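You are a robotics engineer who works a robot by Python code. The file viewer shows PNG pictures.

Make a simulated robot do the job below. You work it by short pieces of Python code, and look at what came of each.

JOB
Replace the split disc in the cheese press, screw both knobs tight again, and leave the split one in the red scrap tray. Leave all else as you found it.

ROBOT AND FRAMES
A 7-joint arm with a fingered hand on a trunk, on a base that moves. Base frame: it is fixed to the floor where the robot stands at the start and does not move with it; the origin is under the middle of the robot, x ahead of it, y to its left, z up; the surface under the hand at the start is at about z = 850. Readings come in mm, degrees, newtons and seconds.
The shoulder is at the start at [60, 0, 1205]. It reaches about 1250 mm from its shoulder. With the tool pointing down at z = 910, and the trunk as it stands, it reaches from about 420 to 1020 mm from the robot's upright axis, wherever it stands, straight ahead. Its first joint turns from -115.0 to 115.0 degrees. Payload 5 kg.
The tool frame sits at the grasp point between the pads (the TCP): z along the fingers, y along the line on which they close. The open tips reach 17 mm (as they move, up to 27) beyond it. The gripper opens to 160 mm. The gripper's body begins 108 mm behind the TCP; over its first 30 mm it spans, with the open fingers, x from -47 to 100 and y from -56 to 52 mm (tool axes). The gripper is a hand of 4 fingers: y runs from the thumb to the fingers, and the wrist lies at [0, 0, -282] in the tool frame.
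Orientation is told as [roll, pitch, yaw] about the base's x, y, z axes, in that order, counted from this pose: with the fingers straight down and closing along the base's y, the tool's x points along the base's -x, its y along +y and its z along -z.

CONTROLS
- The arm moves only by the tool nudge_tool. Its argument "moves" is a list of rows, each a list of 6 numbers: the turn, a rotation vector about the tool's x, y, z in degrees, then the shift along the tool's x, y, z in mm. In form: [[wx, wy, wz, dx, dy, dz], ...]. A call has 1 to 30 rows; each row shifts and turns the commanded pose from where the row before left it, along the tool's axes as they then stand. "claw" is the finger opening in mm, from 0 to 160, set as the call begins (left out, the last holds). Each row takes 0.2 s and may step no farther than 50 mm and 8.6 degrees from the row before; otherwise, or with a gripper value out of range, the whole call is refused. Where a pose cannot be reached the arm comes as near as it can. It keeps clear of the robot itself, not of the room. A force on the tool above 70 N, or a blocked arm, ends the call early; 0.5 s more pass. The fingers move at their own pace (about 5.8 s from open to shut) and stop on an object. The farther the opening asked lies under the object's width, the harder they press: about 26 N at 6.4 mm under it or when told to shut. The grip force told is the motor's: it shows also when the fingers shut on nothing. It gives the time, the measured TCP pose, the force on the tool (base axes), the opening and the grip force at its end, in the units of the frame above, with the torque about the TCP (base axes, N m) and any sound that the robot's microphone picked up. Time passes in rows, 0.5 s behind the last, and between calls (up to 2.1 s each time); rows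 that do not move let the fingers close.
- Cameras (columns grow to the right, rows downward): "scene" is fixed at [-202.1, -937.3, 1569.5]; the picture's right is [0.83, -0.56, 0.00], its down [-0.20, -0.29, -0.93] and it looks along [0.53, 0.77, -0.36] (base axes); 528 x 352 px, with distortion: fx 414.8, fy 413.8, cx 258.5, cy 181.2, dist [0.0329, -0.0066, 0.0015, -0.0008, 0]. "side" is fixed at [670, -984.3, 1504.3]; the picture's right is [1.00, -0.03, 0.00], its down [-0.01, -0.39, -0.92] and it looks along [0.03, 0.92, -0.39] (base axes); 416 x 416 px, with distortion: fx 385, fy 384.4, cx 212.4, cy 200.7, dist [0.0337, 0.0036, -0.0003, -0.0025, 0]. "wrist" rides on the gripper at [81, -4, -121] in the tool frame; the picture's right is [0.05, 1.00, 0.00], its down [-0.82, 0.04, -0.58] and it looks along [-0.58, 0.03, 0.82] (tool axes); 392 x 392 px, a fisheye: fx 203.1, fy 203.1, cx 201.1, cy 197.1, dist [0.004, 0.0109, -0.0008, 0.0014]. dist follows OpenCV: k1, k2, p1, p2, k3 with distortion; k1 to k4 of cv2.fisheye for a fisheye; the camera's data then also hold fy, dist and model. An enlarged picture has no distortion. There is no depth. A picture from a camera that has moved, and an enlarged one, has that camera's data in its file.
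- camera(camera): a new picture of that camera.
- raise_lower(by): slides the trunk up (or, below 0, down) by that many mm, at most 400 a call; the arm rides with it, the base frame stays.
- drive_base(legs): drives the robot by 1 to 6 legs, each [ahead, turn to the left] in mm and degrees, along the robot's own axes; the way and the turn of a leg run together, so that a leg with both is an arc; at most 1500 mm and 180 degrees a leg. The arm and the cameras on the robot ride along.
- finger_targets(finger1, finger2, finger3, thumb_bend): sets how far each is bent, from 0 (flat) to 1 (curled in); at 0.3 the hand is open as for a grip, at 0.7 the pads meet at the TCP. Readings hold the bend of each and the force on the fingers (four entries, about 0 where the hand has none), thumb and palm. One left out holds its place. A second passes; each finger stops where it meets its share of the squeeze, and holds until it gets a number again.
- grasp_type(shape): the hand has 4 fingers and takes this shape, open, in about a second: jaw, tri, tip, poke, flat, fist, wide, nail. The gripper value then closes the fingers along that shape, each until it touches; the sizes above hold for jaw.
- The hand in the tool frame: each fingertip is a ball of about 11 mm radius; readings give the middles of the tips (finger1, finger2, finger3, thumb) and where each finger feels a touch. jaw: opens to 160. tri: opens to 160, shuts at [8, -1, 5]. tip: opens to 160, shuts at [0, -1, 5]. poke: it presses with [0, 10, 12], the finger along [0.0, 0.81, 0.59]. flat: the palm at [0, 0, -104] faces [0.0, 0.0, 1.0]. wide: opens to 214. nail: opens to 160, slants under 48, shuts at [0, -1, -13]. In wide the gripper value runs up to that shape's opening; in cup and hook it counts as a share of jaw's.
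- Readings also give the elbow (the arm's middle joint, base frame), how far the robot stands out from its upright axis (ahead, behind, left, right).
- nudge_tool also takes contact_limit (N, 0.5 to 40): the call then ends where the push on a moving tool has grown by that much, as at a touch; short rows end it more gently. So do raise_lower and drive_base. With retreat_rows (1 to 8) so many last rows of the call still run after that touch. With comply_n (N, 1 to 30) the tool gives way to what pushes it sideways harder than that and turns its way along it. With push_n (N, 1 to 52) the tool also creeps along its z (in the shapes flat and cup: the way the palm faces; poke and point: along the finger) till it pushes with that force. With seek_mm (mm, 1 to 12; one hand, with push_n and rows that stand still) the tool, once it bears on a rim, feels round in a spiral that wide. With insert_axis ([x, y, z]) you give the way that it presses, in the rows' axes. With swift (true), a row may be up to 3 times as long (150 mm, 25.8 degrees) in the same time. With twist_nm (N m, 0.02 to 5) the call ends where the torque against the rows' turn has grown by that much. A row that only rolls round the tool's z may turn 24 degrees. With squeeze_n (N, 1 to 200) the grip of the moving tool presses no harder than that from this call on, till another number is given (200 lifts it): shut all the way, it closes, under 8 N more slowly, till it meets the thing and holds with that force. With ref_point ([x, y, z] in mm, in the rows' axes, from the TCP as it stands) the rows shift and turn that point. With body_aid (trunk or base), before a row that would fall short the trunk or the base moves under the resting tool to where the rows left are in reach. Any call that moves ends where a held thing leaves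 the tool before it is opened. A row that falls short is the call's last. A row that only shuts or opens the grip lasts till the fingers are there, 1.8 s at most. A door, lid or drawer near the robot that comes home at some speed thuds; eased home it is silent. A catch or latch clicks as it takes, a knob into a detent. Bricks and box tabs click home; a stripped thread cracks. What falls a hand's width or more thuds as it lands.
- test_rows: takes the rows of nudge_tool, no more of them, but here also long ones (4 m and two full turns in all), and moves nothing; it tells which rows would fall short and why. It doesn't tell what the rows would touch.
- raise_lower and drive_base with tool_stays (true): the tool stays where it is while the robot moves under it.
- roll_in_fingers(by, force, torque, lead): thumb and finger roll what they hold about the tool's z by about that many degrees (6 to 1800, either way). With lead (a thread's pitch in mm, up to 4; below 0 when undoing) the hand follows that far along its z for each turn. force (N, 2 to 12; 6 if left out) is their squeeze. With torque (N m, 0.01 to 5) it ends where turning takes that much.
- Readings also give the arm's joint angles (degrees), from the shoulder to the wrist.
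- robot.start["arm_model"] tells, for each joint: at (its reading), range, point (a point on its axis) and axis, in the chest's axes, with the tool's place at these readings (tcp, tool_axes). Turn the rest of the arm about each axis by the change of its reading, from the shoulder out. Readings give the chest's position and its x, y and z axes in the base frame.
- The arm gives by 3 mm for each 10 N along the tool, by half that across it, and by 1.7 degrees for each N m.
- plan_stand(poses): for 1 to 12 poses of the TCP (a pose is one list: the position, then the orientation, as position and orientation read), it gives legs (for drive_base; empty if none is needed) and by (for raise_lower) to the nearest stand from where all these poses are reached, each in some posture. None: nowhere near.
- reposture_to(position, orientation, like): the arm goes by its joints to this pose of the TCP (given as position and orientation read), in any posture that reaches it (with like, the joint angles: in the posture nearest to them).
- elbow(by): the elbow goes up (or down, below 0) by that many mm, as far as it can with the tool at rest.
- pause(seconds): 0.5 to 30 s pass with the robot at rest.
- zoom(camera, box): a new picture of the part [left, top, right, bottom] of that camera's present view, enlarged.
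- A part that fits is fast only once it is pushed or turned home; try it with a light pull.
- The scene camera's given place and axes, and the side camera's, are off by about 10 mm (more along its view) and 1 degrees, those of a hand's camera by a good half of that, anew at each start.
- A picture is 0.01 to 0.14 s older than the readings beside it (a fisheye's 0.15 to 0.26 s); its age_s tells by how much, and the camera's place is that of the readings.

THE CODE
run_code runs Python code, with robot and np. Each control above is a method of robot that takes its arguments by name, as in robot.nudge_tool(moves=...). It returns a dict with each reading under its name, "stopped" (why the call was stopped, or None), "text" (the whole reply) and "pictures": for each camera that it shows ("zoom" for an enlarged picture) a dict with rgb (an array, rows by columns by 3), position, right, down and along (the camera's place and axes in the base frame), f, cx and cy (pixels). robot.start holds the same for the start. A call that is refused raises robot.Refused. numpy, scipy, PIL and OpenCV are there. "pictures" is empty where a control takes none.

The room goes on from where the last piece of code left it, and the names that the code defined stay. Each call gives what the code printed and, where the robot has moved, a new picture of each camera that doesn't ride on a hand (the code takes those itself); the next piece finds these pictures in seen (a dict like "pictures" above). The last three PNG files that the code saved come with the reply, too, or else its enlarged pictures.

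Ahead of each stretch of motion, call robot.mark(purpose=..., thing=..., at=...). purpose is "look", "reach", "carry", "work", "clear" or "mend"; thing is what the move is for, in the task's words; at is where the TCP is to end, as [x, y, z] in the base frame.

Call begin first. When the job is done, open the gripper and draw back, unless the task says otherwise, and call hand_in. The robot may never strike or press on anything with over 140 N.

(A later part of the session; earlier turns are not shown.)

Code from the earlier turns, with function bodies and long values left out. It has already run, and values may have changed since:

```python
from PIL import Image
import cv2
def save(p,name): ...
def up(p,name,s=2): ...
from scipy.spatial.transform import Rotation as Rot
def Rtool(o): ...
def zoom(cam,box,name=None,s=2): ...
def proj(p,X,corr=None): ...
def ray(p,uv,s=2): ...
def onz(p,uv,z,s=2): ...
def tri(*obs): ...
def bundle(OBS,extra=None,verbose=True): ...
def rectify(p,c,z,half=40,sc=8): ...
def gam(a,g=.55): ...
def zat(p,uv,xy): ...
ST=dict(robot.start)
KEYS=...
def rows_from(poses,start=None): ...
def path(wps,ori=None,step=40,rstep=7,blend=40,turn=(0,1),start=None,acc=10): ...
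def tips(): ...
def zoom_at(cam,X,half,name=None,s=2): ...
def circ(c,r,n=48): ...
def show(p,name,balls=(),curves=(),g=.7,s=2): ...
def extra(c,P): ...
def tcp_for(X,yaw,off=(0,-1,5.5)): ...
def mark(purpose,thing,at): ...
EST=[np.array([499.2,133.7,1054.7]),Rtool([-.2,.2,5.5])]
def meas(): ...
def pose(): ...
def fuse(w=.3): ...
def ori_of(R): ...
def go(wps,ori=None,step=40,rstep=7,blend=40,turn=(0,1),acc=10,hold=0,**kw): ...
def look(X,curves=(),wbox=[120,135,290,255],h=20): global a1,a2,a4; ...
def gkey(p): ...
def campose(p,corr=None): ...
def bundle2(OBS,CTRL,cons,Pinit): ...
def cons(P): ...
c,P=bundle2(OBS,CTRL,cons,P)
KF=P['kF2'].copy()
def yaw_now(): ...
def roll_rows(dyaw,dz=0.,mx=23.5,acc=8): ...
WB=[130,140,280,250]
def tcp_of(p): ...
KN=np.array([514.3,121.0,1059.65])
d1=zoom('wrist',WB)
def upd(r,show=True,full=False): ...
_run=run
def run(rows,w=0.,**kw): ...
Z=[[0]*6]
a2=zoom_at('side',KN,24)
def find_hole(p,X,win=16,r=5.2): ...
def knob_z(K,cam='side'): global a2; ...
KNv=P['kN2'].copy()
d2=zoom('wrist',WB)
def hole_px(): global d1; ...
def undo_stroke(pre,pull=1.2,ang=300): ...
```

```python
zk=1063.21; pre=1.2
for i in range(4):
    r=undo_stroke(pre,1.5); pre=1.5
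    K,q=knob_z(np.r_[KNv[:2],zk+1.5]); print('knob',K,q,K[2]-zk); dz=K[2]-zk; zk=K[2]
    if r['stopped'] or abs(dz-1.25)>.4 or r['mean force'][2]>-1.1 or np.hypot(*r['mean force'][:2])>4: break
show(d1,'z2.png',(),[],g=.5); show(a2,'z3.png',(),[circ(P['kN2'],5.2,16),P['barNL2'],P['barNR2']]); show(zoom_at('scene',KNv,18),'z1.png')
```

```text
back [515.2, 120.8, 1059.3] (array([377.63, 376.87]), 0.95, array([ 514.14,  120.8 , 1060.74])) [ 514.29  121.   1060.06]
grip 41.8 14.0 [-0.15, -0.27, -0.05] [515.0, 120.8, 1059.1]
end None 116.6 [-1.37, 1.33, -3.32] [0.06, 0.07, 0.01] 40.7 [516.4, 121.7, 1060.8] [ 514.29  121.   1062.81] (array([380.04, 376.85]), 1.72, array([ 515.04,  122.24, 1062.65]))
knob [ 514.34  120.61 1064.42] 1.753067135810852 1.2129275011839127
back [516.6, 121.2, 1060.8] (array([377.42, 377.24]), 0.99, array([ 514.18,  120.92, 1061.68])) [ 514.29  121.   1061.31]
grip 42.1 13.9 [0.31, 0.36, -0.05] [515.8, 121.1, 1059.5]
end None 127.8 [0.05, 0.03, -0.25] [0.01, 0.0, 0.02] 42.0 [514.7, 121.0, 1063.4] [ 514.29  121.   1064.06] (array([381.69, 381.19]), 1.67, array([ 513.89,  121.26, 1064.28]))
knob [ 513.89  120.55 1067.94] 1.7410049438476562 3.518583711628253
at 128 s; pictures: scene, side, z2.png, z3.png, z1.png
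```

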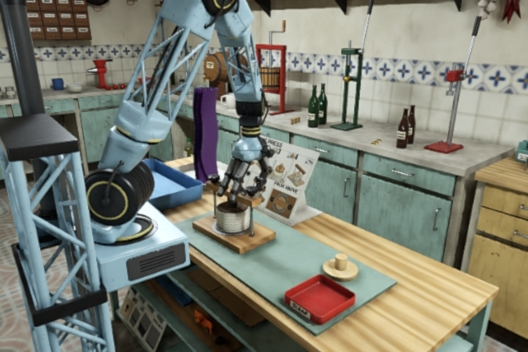

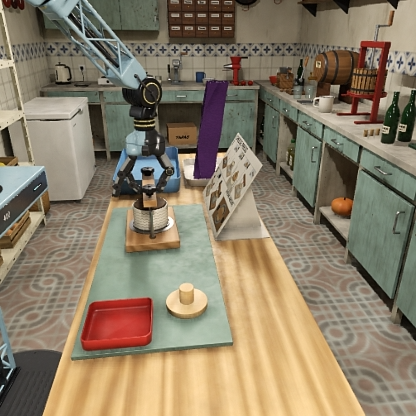

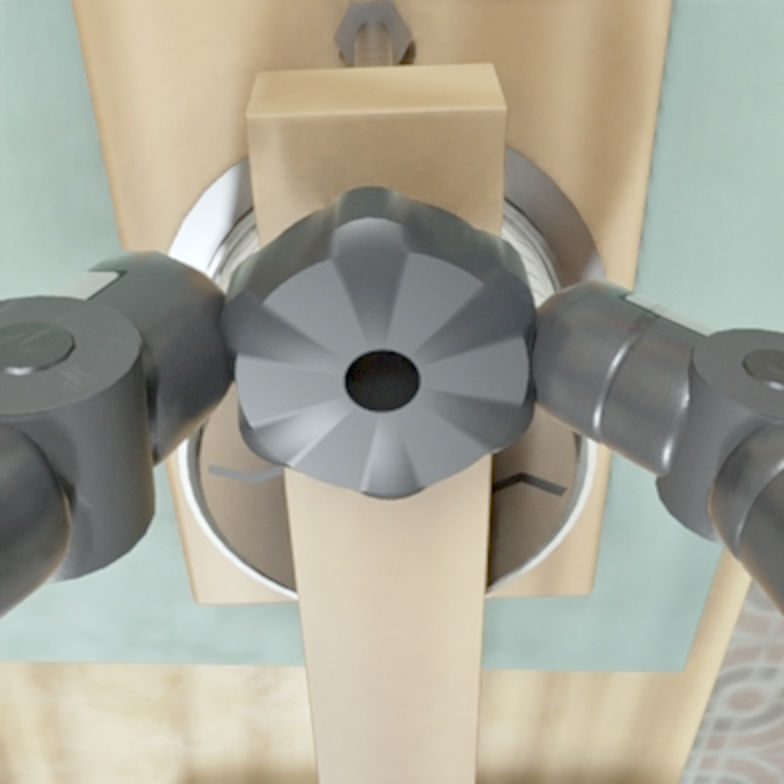

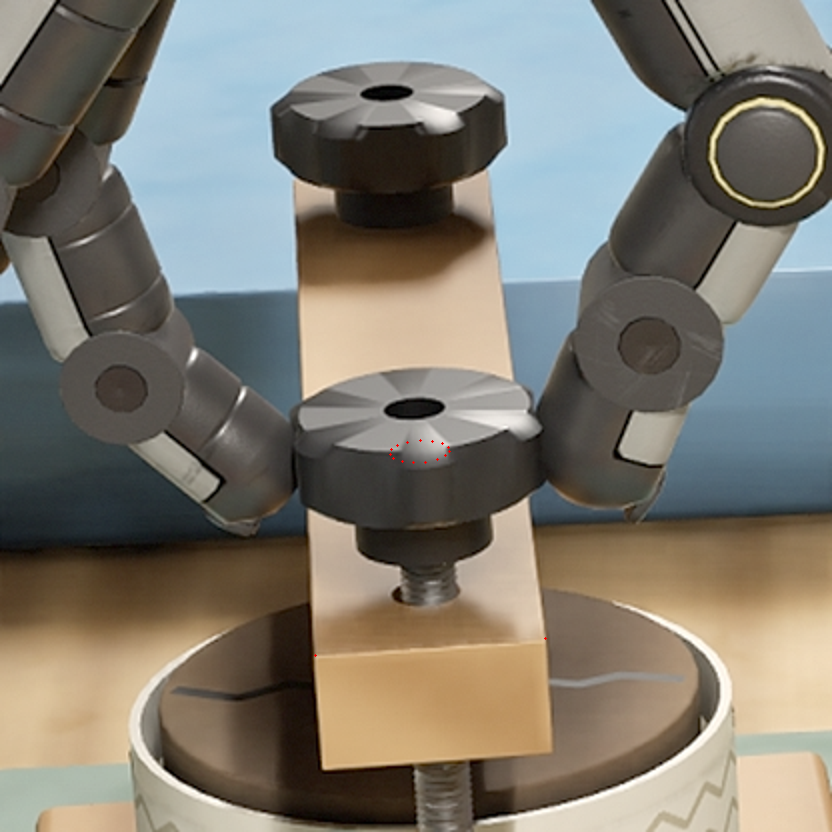

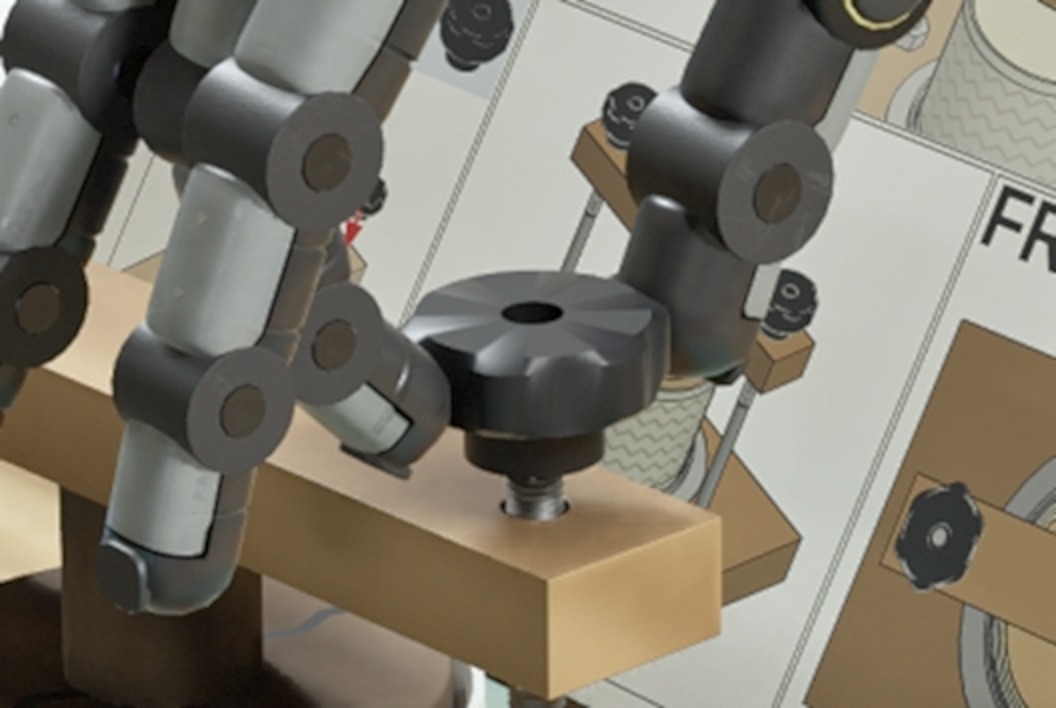

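```python
def ori_roll(dyaw): return ori_of(EST[1]@Rot.from_rotvec([0,0,-np.radians(dyaw)]).as_matrix())
PN=np.array([676,12,884.5]); PF=np.array([683,-68,884.5])
mark('carry','near knob',PN)
r=go([[514.3,121,1110],[PN[0],PN[1],1085],PN+[0,0,6]],ori_roll(-179),step=30,rstep=11,blend=[22,95],turn=(.06,.88),acc=6,hold=3)
a1=zoom_at('scene',PN,16,'z1.png'); a2=zoom_at('side',PN,24,'z2.png'); e1=zoom_at('side',[505,180,1040],22,'z3.png'); print(hole_px())
```

```text
Traceback (most recent call last):
  File "code24", line 4, in <module>
    r=go([[514.3,121,1110],[PN[0],PN[1],1085],PN+[0,0,6]],ori_roll(-179),step=30,rstep=11,blend=[22,95],turn=(.06,.88),acc=6,hold=3)
  File "code13", line 18, in go
    return run(rows,**kw)
  File "code20", line 13, in run
    def run(rows,w=0.,**kw): return _run(rows,w=w,**kw)
                                    ~~~~^^^^^^^^^^^^^^^
  File "code13", line 8, in run
    r=upd(robot.nudge_tool(moves=rows,**kw),show)
          ~~~~~~~~~~~~~~~~^^^^^^^^^^^^^^^^^
Refused: row 4 steps farther than a row can; nothing moved
at 128 s; pictures: scene, side
```

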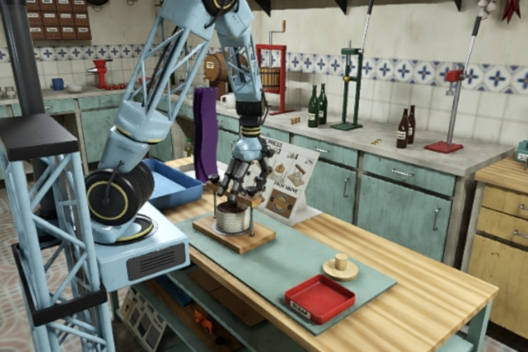

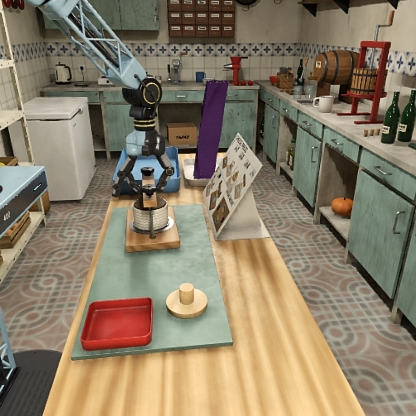

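```python
r=go([[514.3,121,1110],[PN[0],PN[1],1085],PN+[0,0,6]],[0,0,-50],step=22,rstep=8.4,blend=[22,95],turn=(.05,.95),acc=6,hold=3)
a1=zoom_at('scene',PN,16,'z1.png'); a2=zoom_at('side',PN,24,'z2.png'); e1=zoom_at('side',[505,180,1040],22,'z3.png'); print(hole_px())
```

```text
stopped: None | time=132.9 position=[677.8, 11.7, 890.6] orientation=[0.0, 0.1, -49.7] mean force=[-0.09, -0.12, -0.22] wrist_torque=[0.03, 0.0, 0.01] finger_gap=42.0 grip_force=14.3 finger forces=[0.0, 12.5, 0.0, 0.1, 12.5, 0.0] fingertips=[[30.1, 94.9, 4.8], [-0.8, 30.6, 5.8], [-29.6, 101.2, 3.8], [-0.1, -33.6, 3.5]] joint angles=[9.8, 41.5, 13.8, 110.4, -18.2, 30.2, -23.7]
   extra: {'touch': [None, [1.3, 23.5, 6.2], None, [-0.8, -23.0, 3.5]], "joints allow a turn about the tool's z of": [260.0, -190.0]}
   est [676.02  12.   890.5 ] [  0.    -0.01 -50.  ]
(array([381.61, 381.25]), 1.63, array([678.4 ,   9.86, 891.52]))
at 133 s; pictures: scene, side, z1.png, z2.png, z3.png
```

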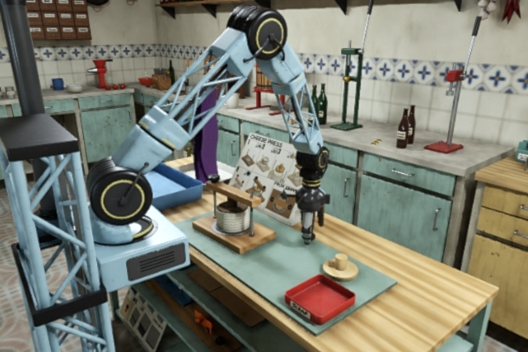

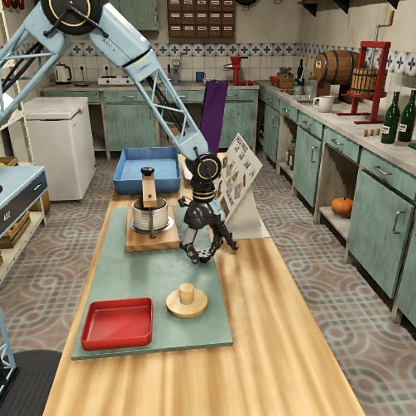

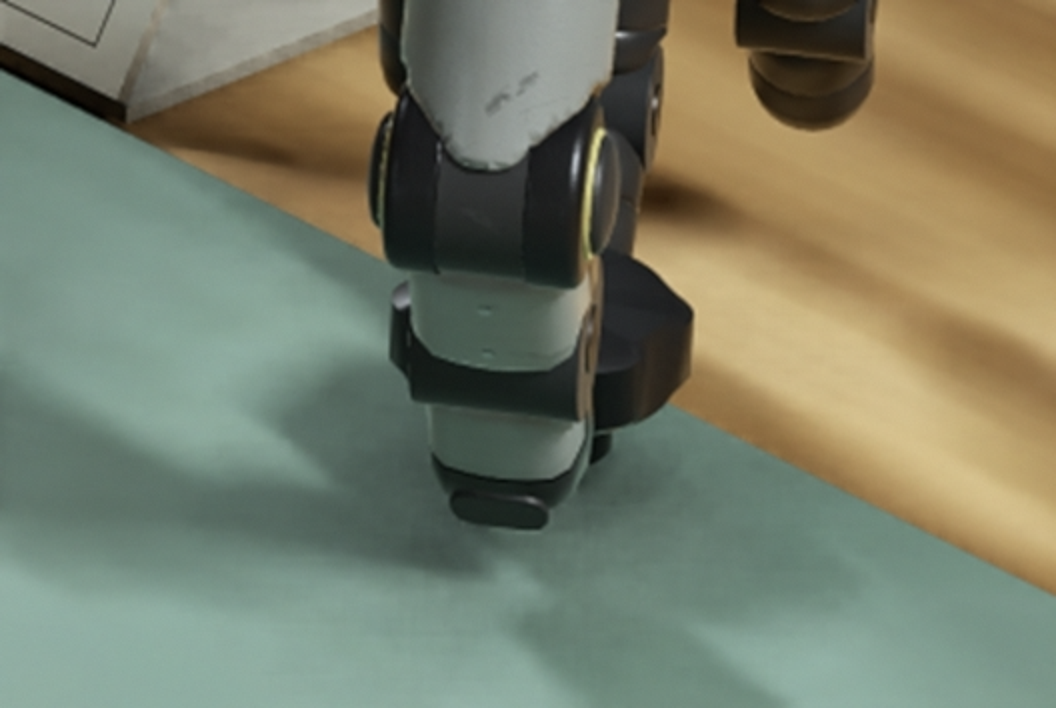

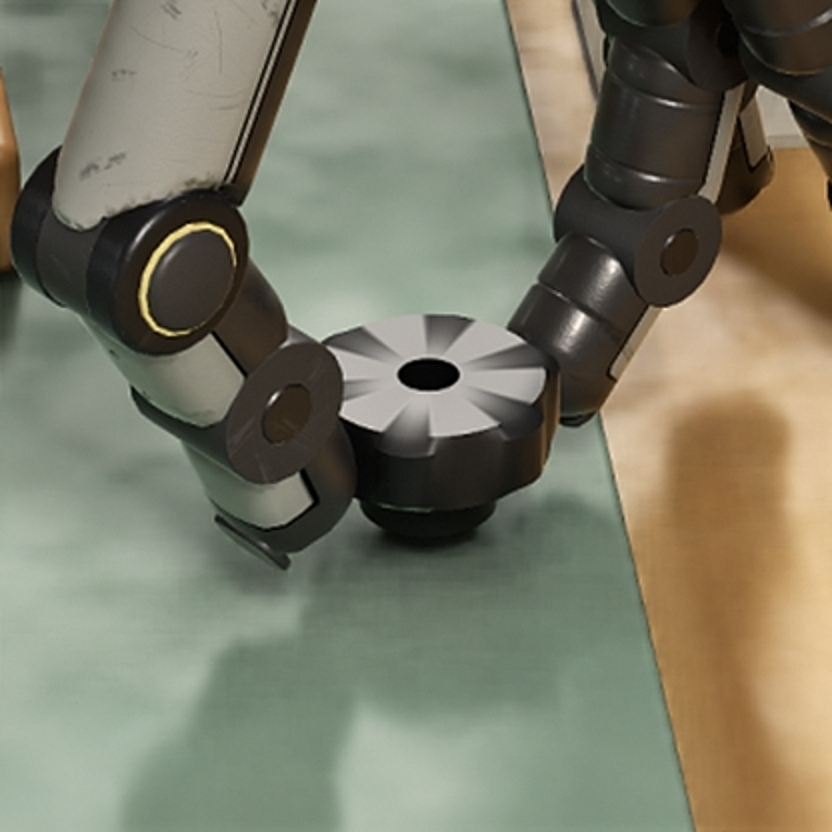

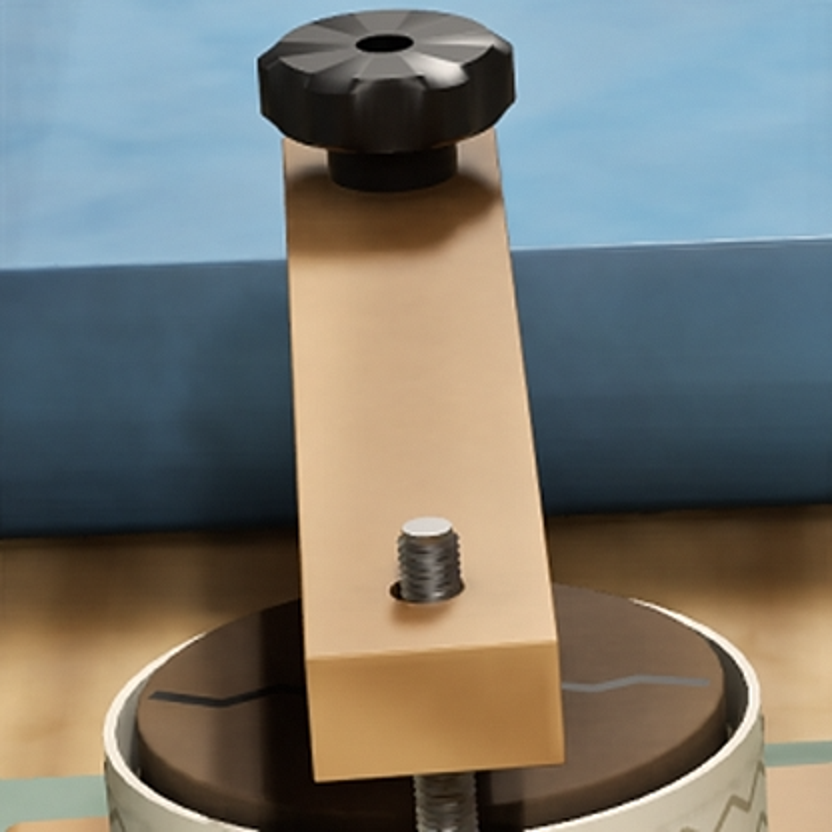

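```python
r=run([[0,0,0,0,0,d] for d in (2,2,1.2,.8,.8,.8,.8)],contact_limit=2)
PN=EST[0].copy(); EST[1]=Rtool([0,0,-50]); PN[:2]=[676.5,11.8]; EST[0]=PN.copy()
mark('clear','near knob',PN+[0,0,60])
run(Z*3,claw=64)
print(hole_px()); show(d1,'z1.png',g=.5); kn_mat=d1
a2=zoom_at('side',PN,24,'z2.png')
```

```text
stopped: stopped in row 7: the force on the tool changed by as much as was asked; the commanded pose now lies on the row's line, as far along as the tool got | time=135.1 position=[678.8, 12.0, 885.0] orientation=[0.0, 0.1, -49.7] wrist_torque=[-0.03, 0.01, -0.03] finger_gap=42.0 grip_force=14.2 finger forces=[0.0, 12.5, 0.0, 0.1, 12.8, 0.0] fingertips=[[30.1, 94.9, 4.8], [-0.8, 30.6, 5.8], [-29.6, 101.2, 3.8], [-0.1, -33.6, 3.5]] joint angles=[9.7, 42.1, 13.5, 110.4, -18.4, 29.6, -23.6] contact_force=[-0.6, 0.0, 0.8]
   extra: {'touch': [None, [0.5, 22.6, 6.3], None, [-0.7, -22.7, 4.0]], "joints allow a turn about the tool's z of": [260.0, -190.0], 'stopped in row 7': "the force on the tool changed by as much as was asked; the commanded pose now lies on the row's line, as far along as the tool got"}
   est [678.8  12.  885. ] [  0.    0.1 -49.7]
stopped: None | time=137.2 position=[678.8, 12.1, 884.7] orientation=[0.0, 0.1, -49.7] mean force=[0.02, -0.03, 0.39] wrist_torque=[-0.02, 0.0, -0.01] finger_gap=63.9 grip_force=0.1 finger forces=[0.0, 0.0, 0.1, 0.0, 0.0, 0.0] fingertips=[[30.4, 125.5, -16.1], [0.4, 41.6, 6.0], [-29.7, 121.6, -11.8], [0.0, -43.7, 3.9]] joint angles=[9.6, 42.1, 13.5, 110.4, -18.4, 29.6, -23.6]
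   extra: {"joints allow a turn about the tool's z of": [260.0, -190.0]}
   est [676.5  11.8 885. ] [  0.   0. -50.]
(array([380.97, 382.59]), 1.69, array([677.21,  10.7 , 884.71]))
at 137 s; pictures: scene, side, z1.png, z2.png
```

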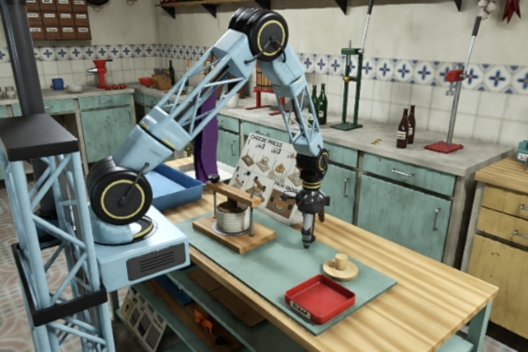

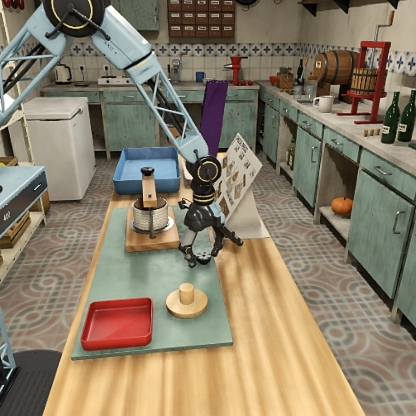

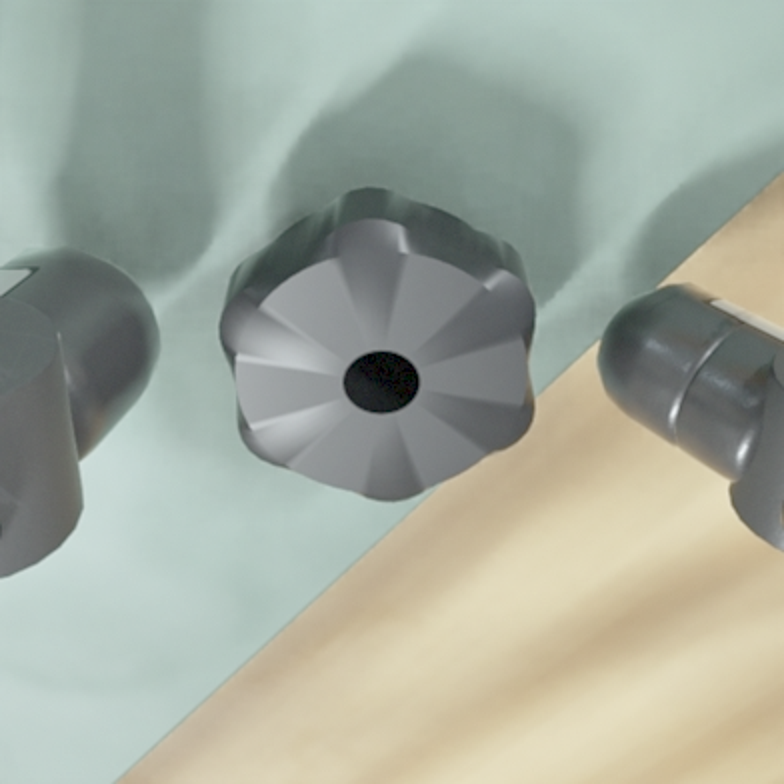

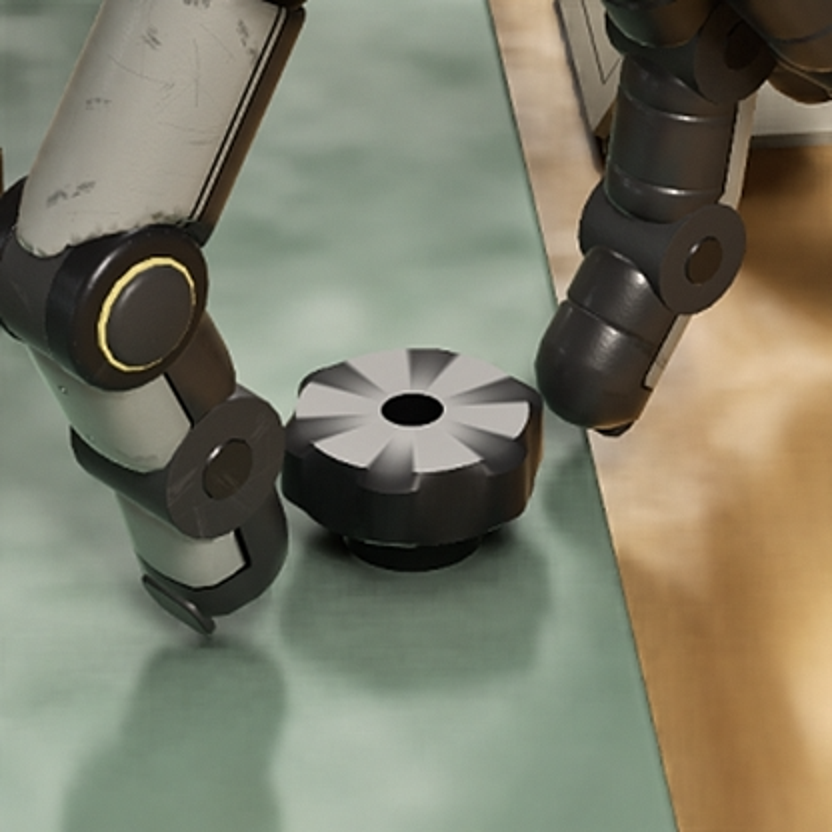

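```python
mark('reach','far knob',[KF[0],KF[1],1056])
r=go([[PN[0],PN[1],960],[620,60,1125],[KF[0],KF[1],1135],[KF[0],KF[1],1056]],[0,0,-171.6],step=36,rstep=8.4,blend=[40,80,50],turn=(.06,.86),acc=7,hold=1)
uv,q,t=hole_px(); print(uv,q,t); show(d1,'z1.png',g=.5)
X=onz(d1,uv,t[2]+3.0); print('offset',X-t)
Image.fromarray(gam(rectify(d1,X,X[2],32))).save('z2.png')
a1=zoom_at('scene',KF,18); show(a1,'z3.png',(),[circ(KF,5.2,16)])
```

```text
stopped: None | time=142.2 position=[485.6, 318.8, 1053.6] orientation=[0.1, 0.1, -171.3] wrist_torque=[0.0, -0.01, 0.02] finger_gap=63.9 grip_force=0.0 finger forces=[0.0, 0.0, 0.0, 0.0, 0.0, 0.1] fingertips=[[30.1, 125.2, -15.2], [0.4, 41.6, 6.0], [-30.1, 125.5, -14.7], [0.0, -43.7, 3.9]] joint angles=[-33.5, 19.0, 4.0, 121.2, -2.2, 39.9, 120.3] contact_force=[0.2, 0.4, -0.4]
   extra: {"joints allow a turn about the tool's z of": [110.0, -350.0]}
   est [ 485.55  318.34 1056.  ] [   0.     0.  -171.6]
[383.8  363.11] 0.79 [ 483.2   318.54 1055.19]
offset [1.24 0.01 3.  ]
at 142 s; pictures: scene, side, z1.png, z2.png, z3.png
```

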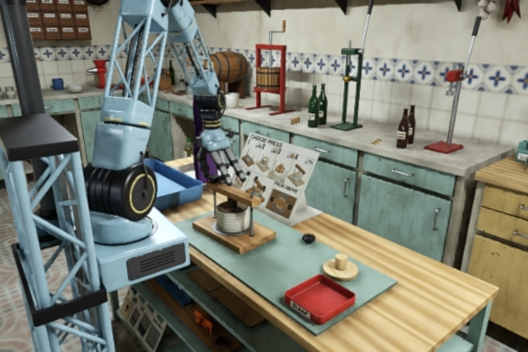

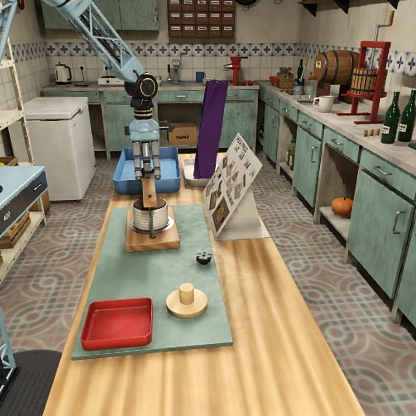

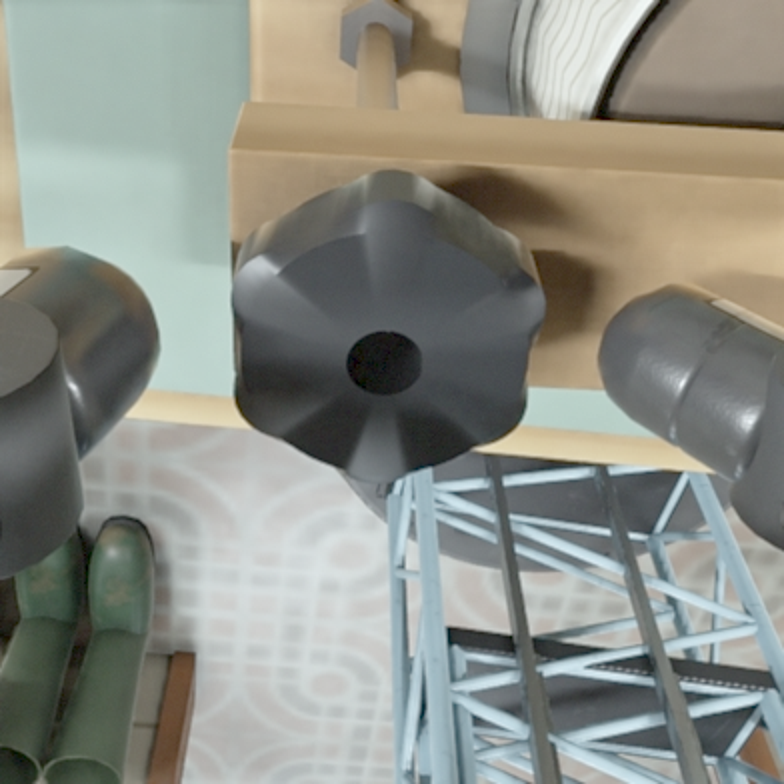

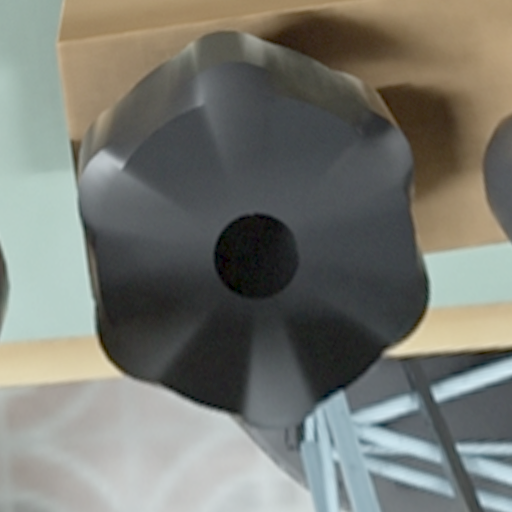

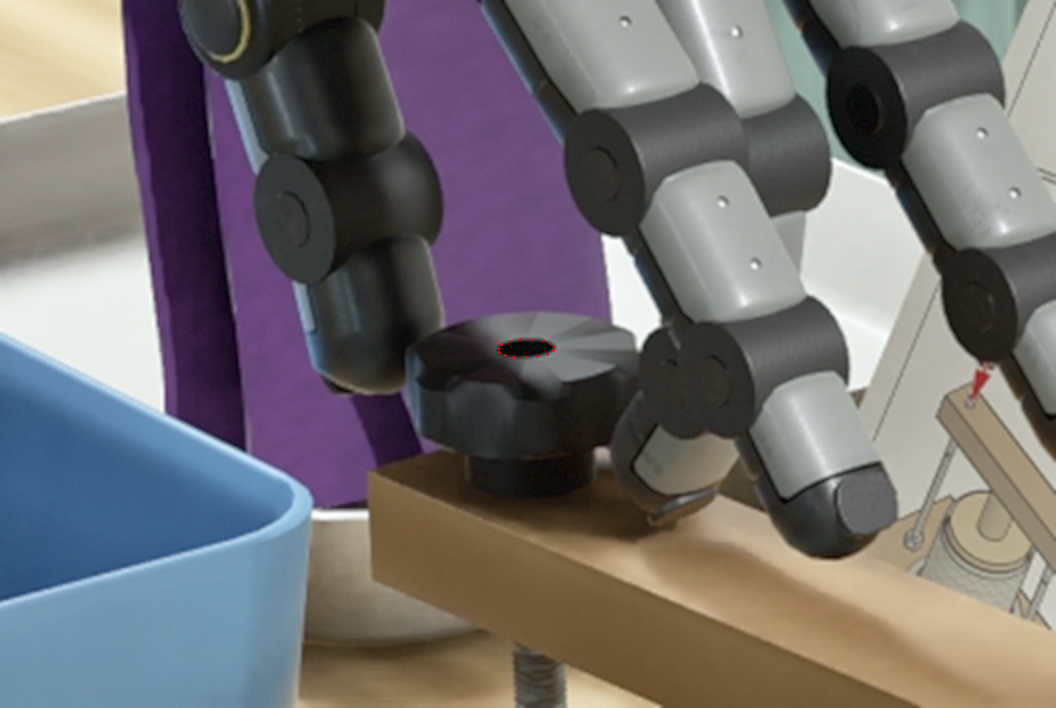

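```python
mark('work','far knob',[KF[0],KF[1],1057])
run([[0,0,0,1.6,.2,-.3]]+Z*4,claw=34,squeeze_n=14); EST[0][:2]=KF[:2]
print(hole_px())
r=run(roll_rows(60,dz=.25,mx=10,acc=3)+Z*2,twist_nm=.6)
print(hole_px()); show(d1,'z1.png',g=.5)
a2=zoom_at('side',[505,180,1040],22); show(a2,'z3.png',(),[circ(KF,5.2,16),P['barNL2'],P['barNR2']])
```

```text
stopped: None | time=143.7 position=[488.2, 320.1, 1054.5] orientation=[0.1, 0.2, -171.3] mean force=[-0.13, 0.36, 0.37] wrist_torque=[0.0, 0.03, 0.01] finger_gap=42.3 grip_force=13.9 finger forces=[0.0, 12.3, 0.0, 0.0, 12.9, 0.1] fingertips=[[29.9, 108.0, -2.6], [0.1, 29.8, 6.4], [-30.0, 108.1, -1.4], [-0.1, -33.9, 3.8]] joint angles=[-33.4, 19.0, 3.9, 121.0, -2.2, 40.0, 120.1]
   extra: {'touch': [None, [-0.5, 23.4, 6.5], None, [-0.2, -23.6, 3.5]], "joints allow a turn about the tool's z of": [110.0, -350.0]}
   est [ 487.17  318.38 1056.3 ] [   0.     0.  -171.6]
(array([377.25, 381.21]), 0.69, array([ 484.65,  318.46, 1055.82]))
stopped: None | time=146.4 position=[488.6, 320.5, 1054.5] orientation=[0.1, -0.1, -111.4] mean force=[-2.4, 1.22, 0.74] wrist_torque=[0.0, 0.01, -0.02] finger_gap=41.0 grip_force=13.9 finger forces=[0.0, 11.0, 0.0, 0.0, 14.0, 0.0] fingertips=[[29.7, 97.1, 3.5], [0.4, 28.6, 5.2], [-29.9, 94.6, 4.4], [-0.3, -32.7, 4.4]] joint angles=[-21.3, 19.9, 17.9, 120.9, -9.4, 40.5, 66.8]
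   extra: {'touch': [None, [-0.2, 22.0, 4.6], None, [-0.1, -22.8, 4.6]], "joints allow a turn about the tool's z of": [170.0, -290.0]}
   est [ 485.54  318.34 1056.55] [   0.     0.  -111.6]
(array([375.7 , 380.63]), 1.29, array([ 486.02,  316.57, 1057.24]))
at 146 s; pictures: scene, side, z1.png, z3.png
```

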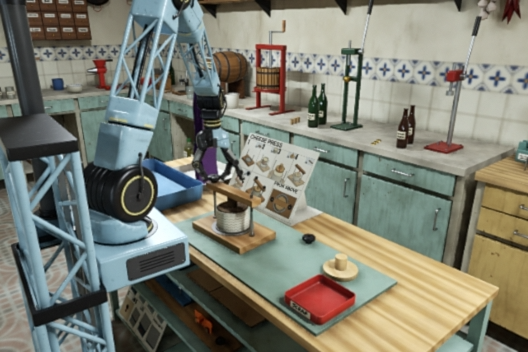

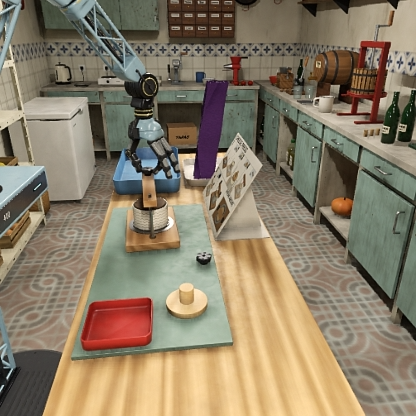

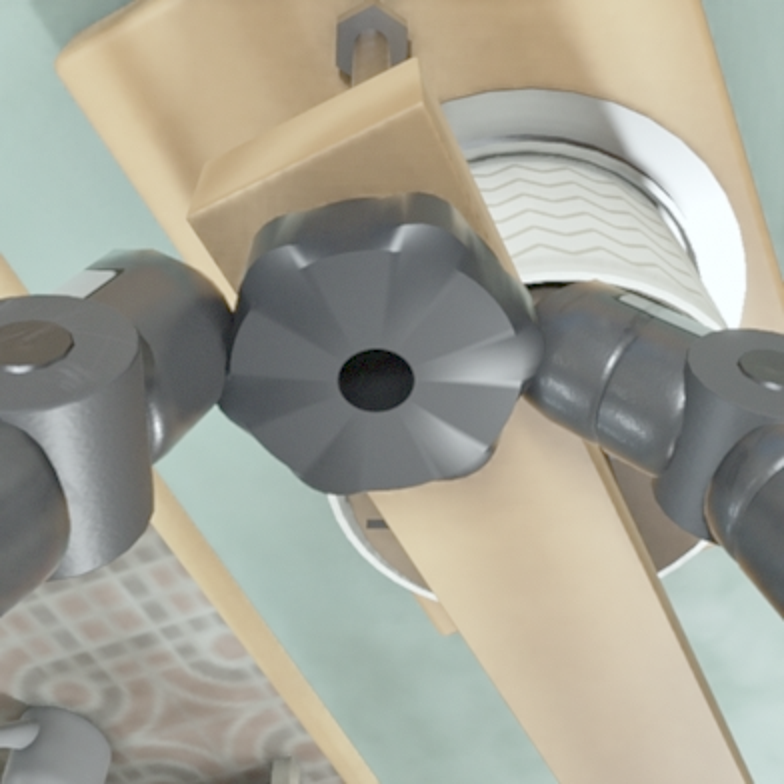

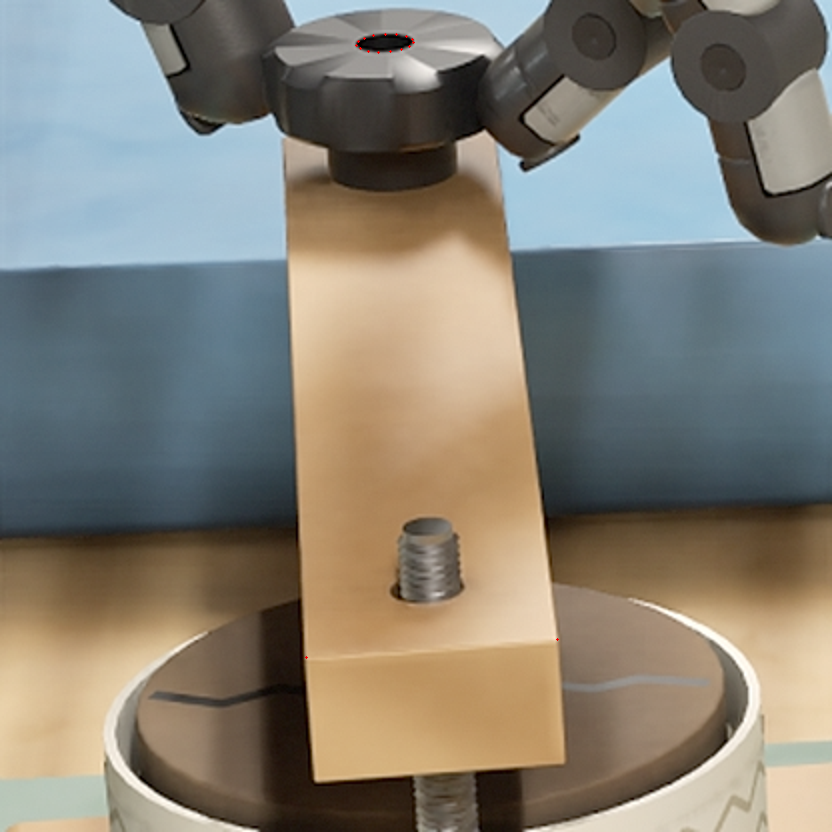

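```python
rows=roll_rows(240,dz=1.0+.8); rows[0][4]=-.75
r=run(rows+Z*3); EST[0][:2]=KF[:2]
uv,q,t=hole_px(); print(uv,q,t); show(d1,'z1.png',g=.5)
def lobe_lag(p,uv):
    """angle of the lobes against the tool's x axis, seen from above, in (-30,30]"""
    t,R=tcp_of(p); X=onz(p,uv,t[2]+3.5); yaw=ori_of(R)[2]
    g=np.log(cv2.GaussianBlur(p['rgb'],(0,0),.7).astype(np.float32)+15)
    a=np.radians(np.arange(-75,76,1.5)); best=[]
    def samp(rr):
        u=proj(p,np.c_[X[0]+rr*np.cos(a+np.radians(yaw)),X[1]+rr*np.sin(a+np.radians(yaw)),np.full(len(a),X[2])]).astype(np.float32)
        return cv2.remap(g,u[None,:,0],u[None,:,1],cv2.INTER_LINEAR)[0]
    ph=np.arange(-30,30,.5)
    for f in ph:
        best.append(max(np.linalg.norm(samp(r0+1.0*np.cos(6*(a-np.radians(f)))+.5)-samp(r0+1.0*np.cos(6*(a-np.radians(f)))-.5),axis=1).mean() for r0 in (20.2,20.6,21,21.4)))
    return ph[np.argmax(best)]
print('lobes',lobe_lag(d1,uv),'check',lobe_lag(kn_mat,(381,382.6)))
X=onz(d1,uv,t[2]+3.5);Image.fromarray(gam(rectify(d1,X,X[2],32))).save('z2.png')
print(knob_z(KF+[0,0,1])); show(a2,'z3.png',(),[circ(KF,5.2,16)])
```

```text
stopped: None | time=149.9 position=[485.9, 318.8, 1056.6] orientation=[0.0, 0.0, 128.7] mean force=[0.58, 1.5, -1.11] wrist_torque=[-0.01, 0.03, -0.02] finger_gap=40.4 grip_force=14.1 finger forces=[0.1, 11.4, 0.0, 0.0, 13.3, 0.0] fingertips=[[29.7, 96.1, 4.4], [-0.3, 30.0, 5.5], [-29.9, 94.6, 4.4], [-0.3, -32.7, 4.4]] joint angles=[19.1, 41.5, 72.9, 121.0, -49.4, 56.4, -137.2]
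   extra: {'touch': [None, [-0.2, 22.4, 5.9], None, [-0.4, -23.6, 3.8]], "joints allow a turn about the tool's z of": [360.0, -50.0]}
   est [ 484.85  318.62 1058.35] [  0.    0.  128.4]
[379.1  380.55] 1.24 [ 485.18  319.46 1056.66]
lobes -15.0 check 9.0
(array([ 485.41,  318.32, 1060.14]), 1.6365855932235718)
at 150 s; pictures: scene, side, z1.png, z2.png, z3.png
```

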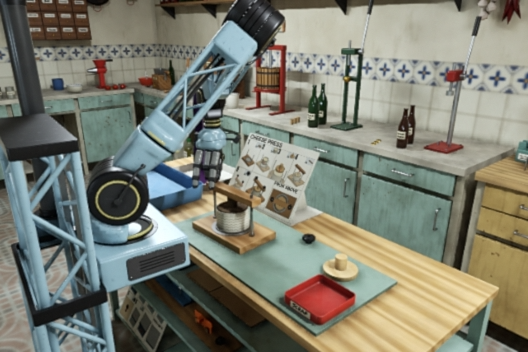

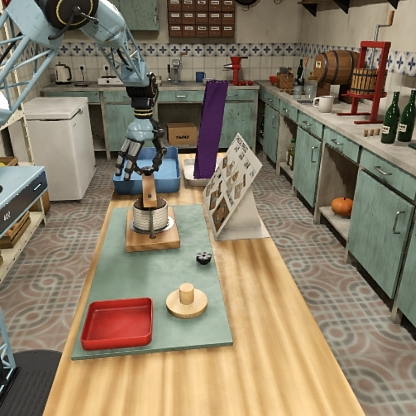

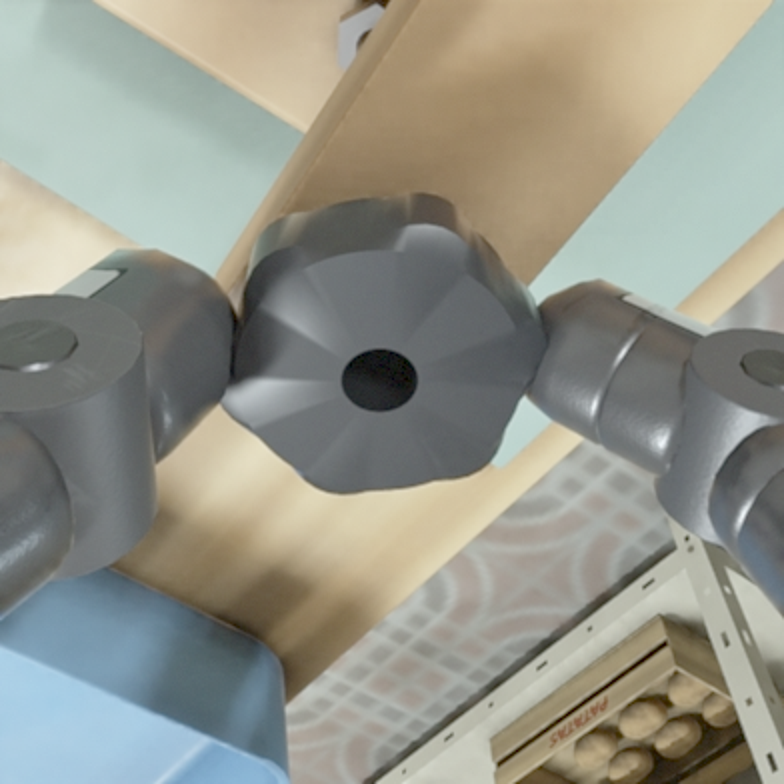

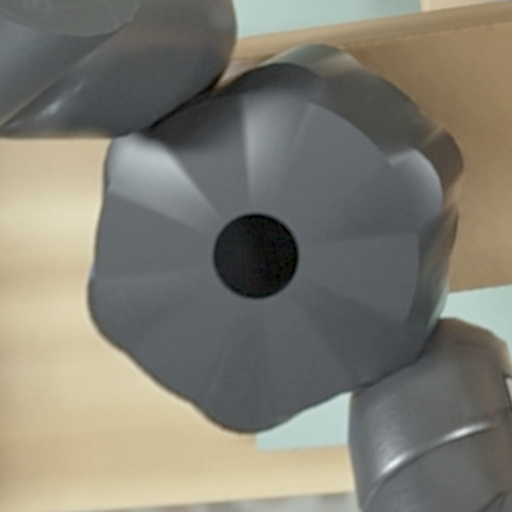

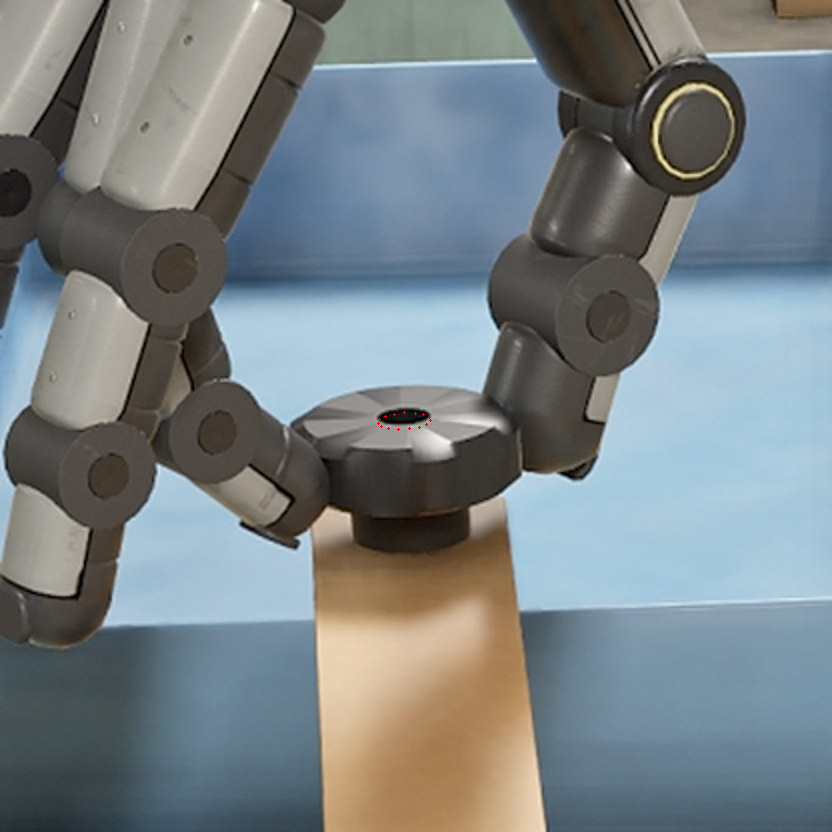

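```python
def undo_stroke(pre,pull=1.5,ang=300,back=300):
    r=run(Z*3+roll_rows(-back,dz=-pre),claw=60,show=False)
    assert not ST['stopped']
    uv,q,t=hole_px(); print('back',r['position'],uv,q)
    dx=float(np.clip((377-uv[1])/6*.6,-1,1)); dy=float(np.clip((uv[0]-380.5)/7.2*.6,-1,1))
    run([[0,0,0,dx,dy,0]]+Z*3,claw=34,squeeze_n=14,show=False)
    print('grip',ST['finger_gap'],ST['grip_force'],ST['mean force'],dx,dy)
    r=run(roll_rows(ang,dz=1.5*ang/360+pull)+Z*3,show=False)
    print('end',r['stopped'],r['time'],r['mean force'],r['wrist_torque'],r['finger_gap'],r['position'],EST[0],hole_px()[0])
    return r
zk=1060.14; pre=.3; back=314.4
for i in range(5):
    r=undo_stroke(pre,1.5,back=back); pre=1.5; back=300
    K,q=knob_z(np.r_[KF[:2],zk+1.5]); print('knob',K,q,K[2]-zk); dz=K[2]-zk; zk=K[2]
    if r['stopped'] or abs(dz-1.25)>.4 or r['mean force'][2]>-.9 or np.hypot(*r['mean force'][:2])>4.5: break
show(d1,'z2.png',(),[],g=.5); show(a2,'z3.png',(),[circ(KF,5.2,16)]); show(zoom_at('scene',KF,18),'z1.png')
```

```text
back [485.9, 319.0, 1057.0] [376.98 376.93] 0.28
grip 42.4 14.3 [0.22, 0.29, -0.04] 0.0070482037961482995 -0.2935817634376387
end None 161.2 [-0.89, -0.3, -3.84] [0.01, -0.01, -0.02] 41.1 [487.7, 317.9, 1058.0] [ 485.58  318.63 1060.81] [383.78 379.2 ]
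knob [ 485.45  318.33 1061.37] 1.6101081371307373 1.232763118543744
back [487.4, 317.9, 1058.1] [382.88 370.13] 0.32
grip 42.4 13.4 [-1.56, 0.61, 0.03] 0.6870943054556847 0.19810770700375238
end None 172.6 [-2.99, 1.9, -0.97] [0.01, 0.08, -0.04] 41.6 [487.4, 319.2, 1060.5] [ 486.24  318.36 1062.06] [384.03 377.37]
knob [ 485.49  318.33 1062.58] 1.593191385269165 1.2098652400688934
back [487.9, 319.0, 1060.5] [376.53 376.31] 0.36
grip 41.9 13.8 [-1.66, 0.93, -0.26] 0.0687408447265625 -0.331213134030501
end None 184.4 [-1.72, -0.51, -2.4] [0.01, 0.03, -0.02] 40.2 [487.0, 318.7, 1060.7] [ 486.35  318.68 1063.32] [384.64 376.8 ]
knob [ 485.62  318.35 1063.86] 1.6425055265426636 1.2733551080111738
back [486.8, 318.7, 1060.6] [386.3  380.13] 0.26
grip 41.8 14.2 [-0.09, 0.15, -0.12] -0.31345232874155043 0.48339908818403876
end None 195.9 [-0.29, -0.1, -0.23] [0.03, -0.01, 0.02] 39.8 [487.8, 319.3, 1062.9] [ 485.99  318.24 1064.57] [383.76 378.16]
knob [ 486.15  318.42 1066.72] 1.7664108276367188 2.8663325188817907
at 196 s; pictures: scene, side, z2.png, z3.png, z1.png
```

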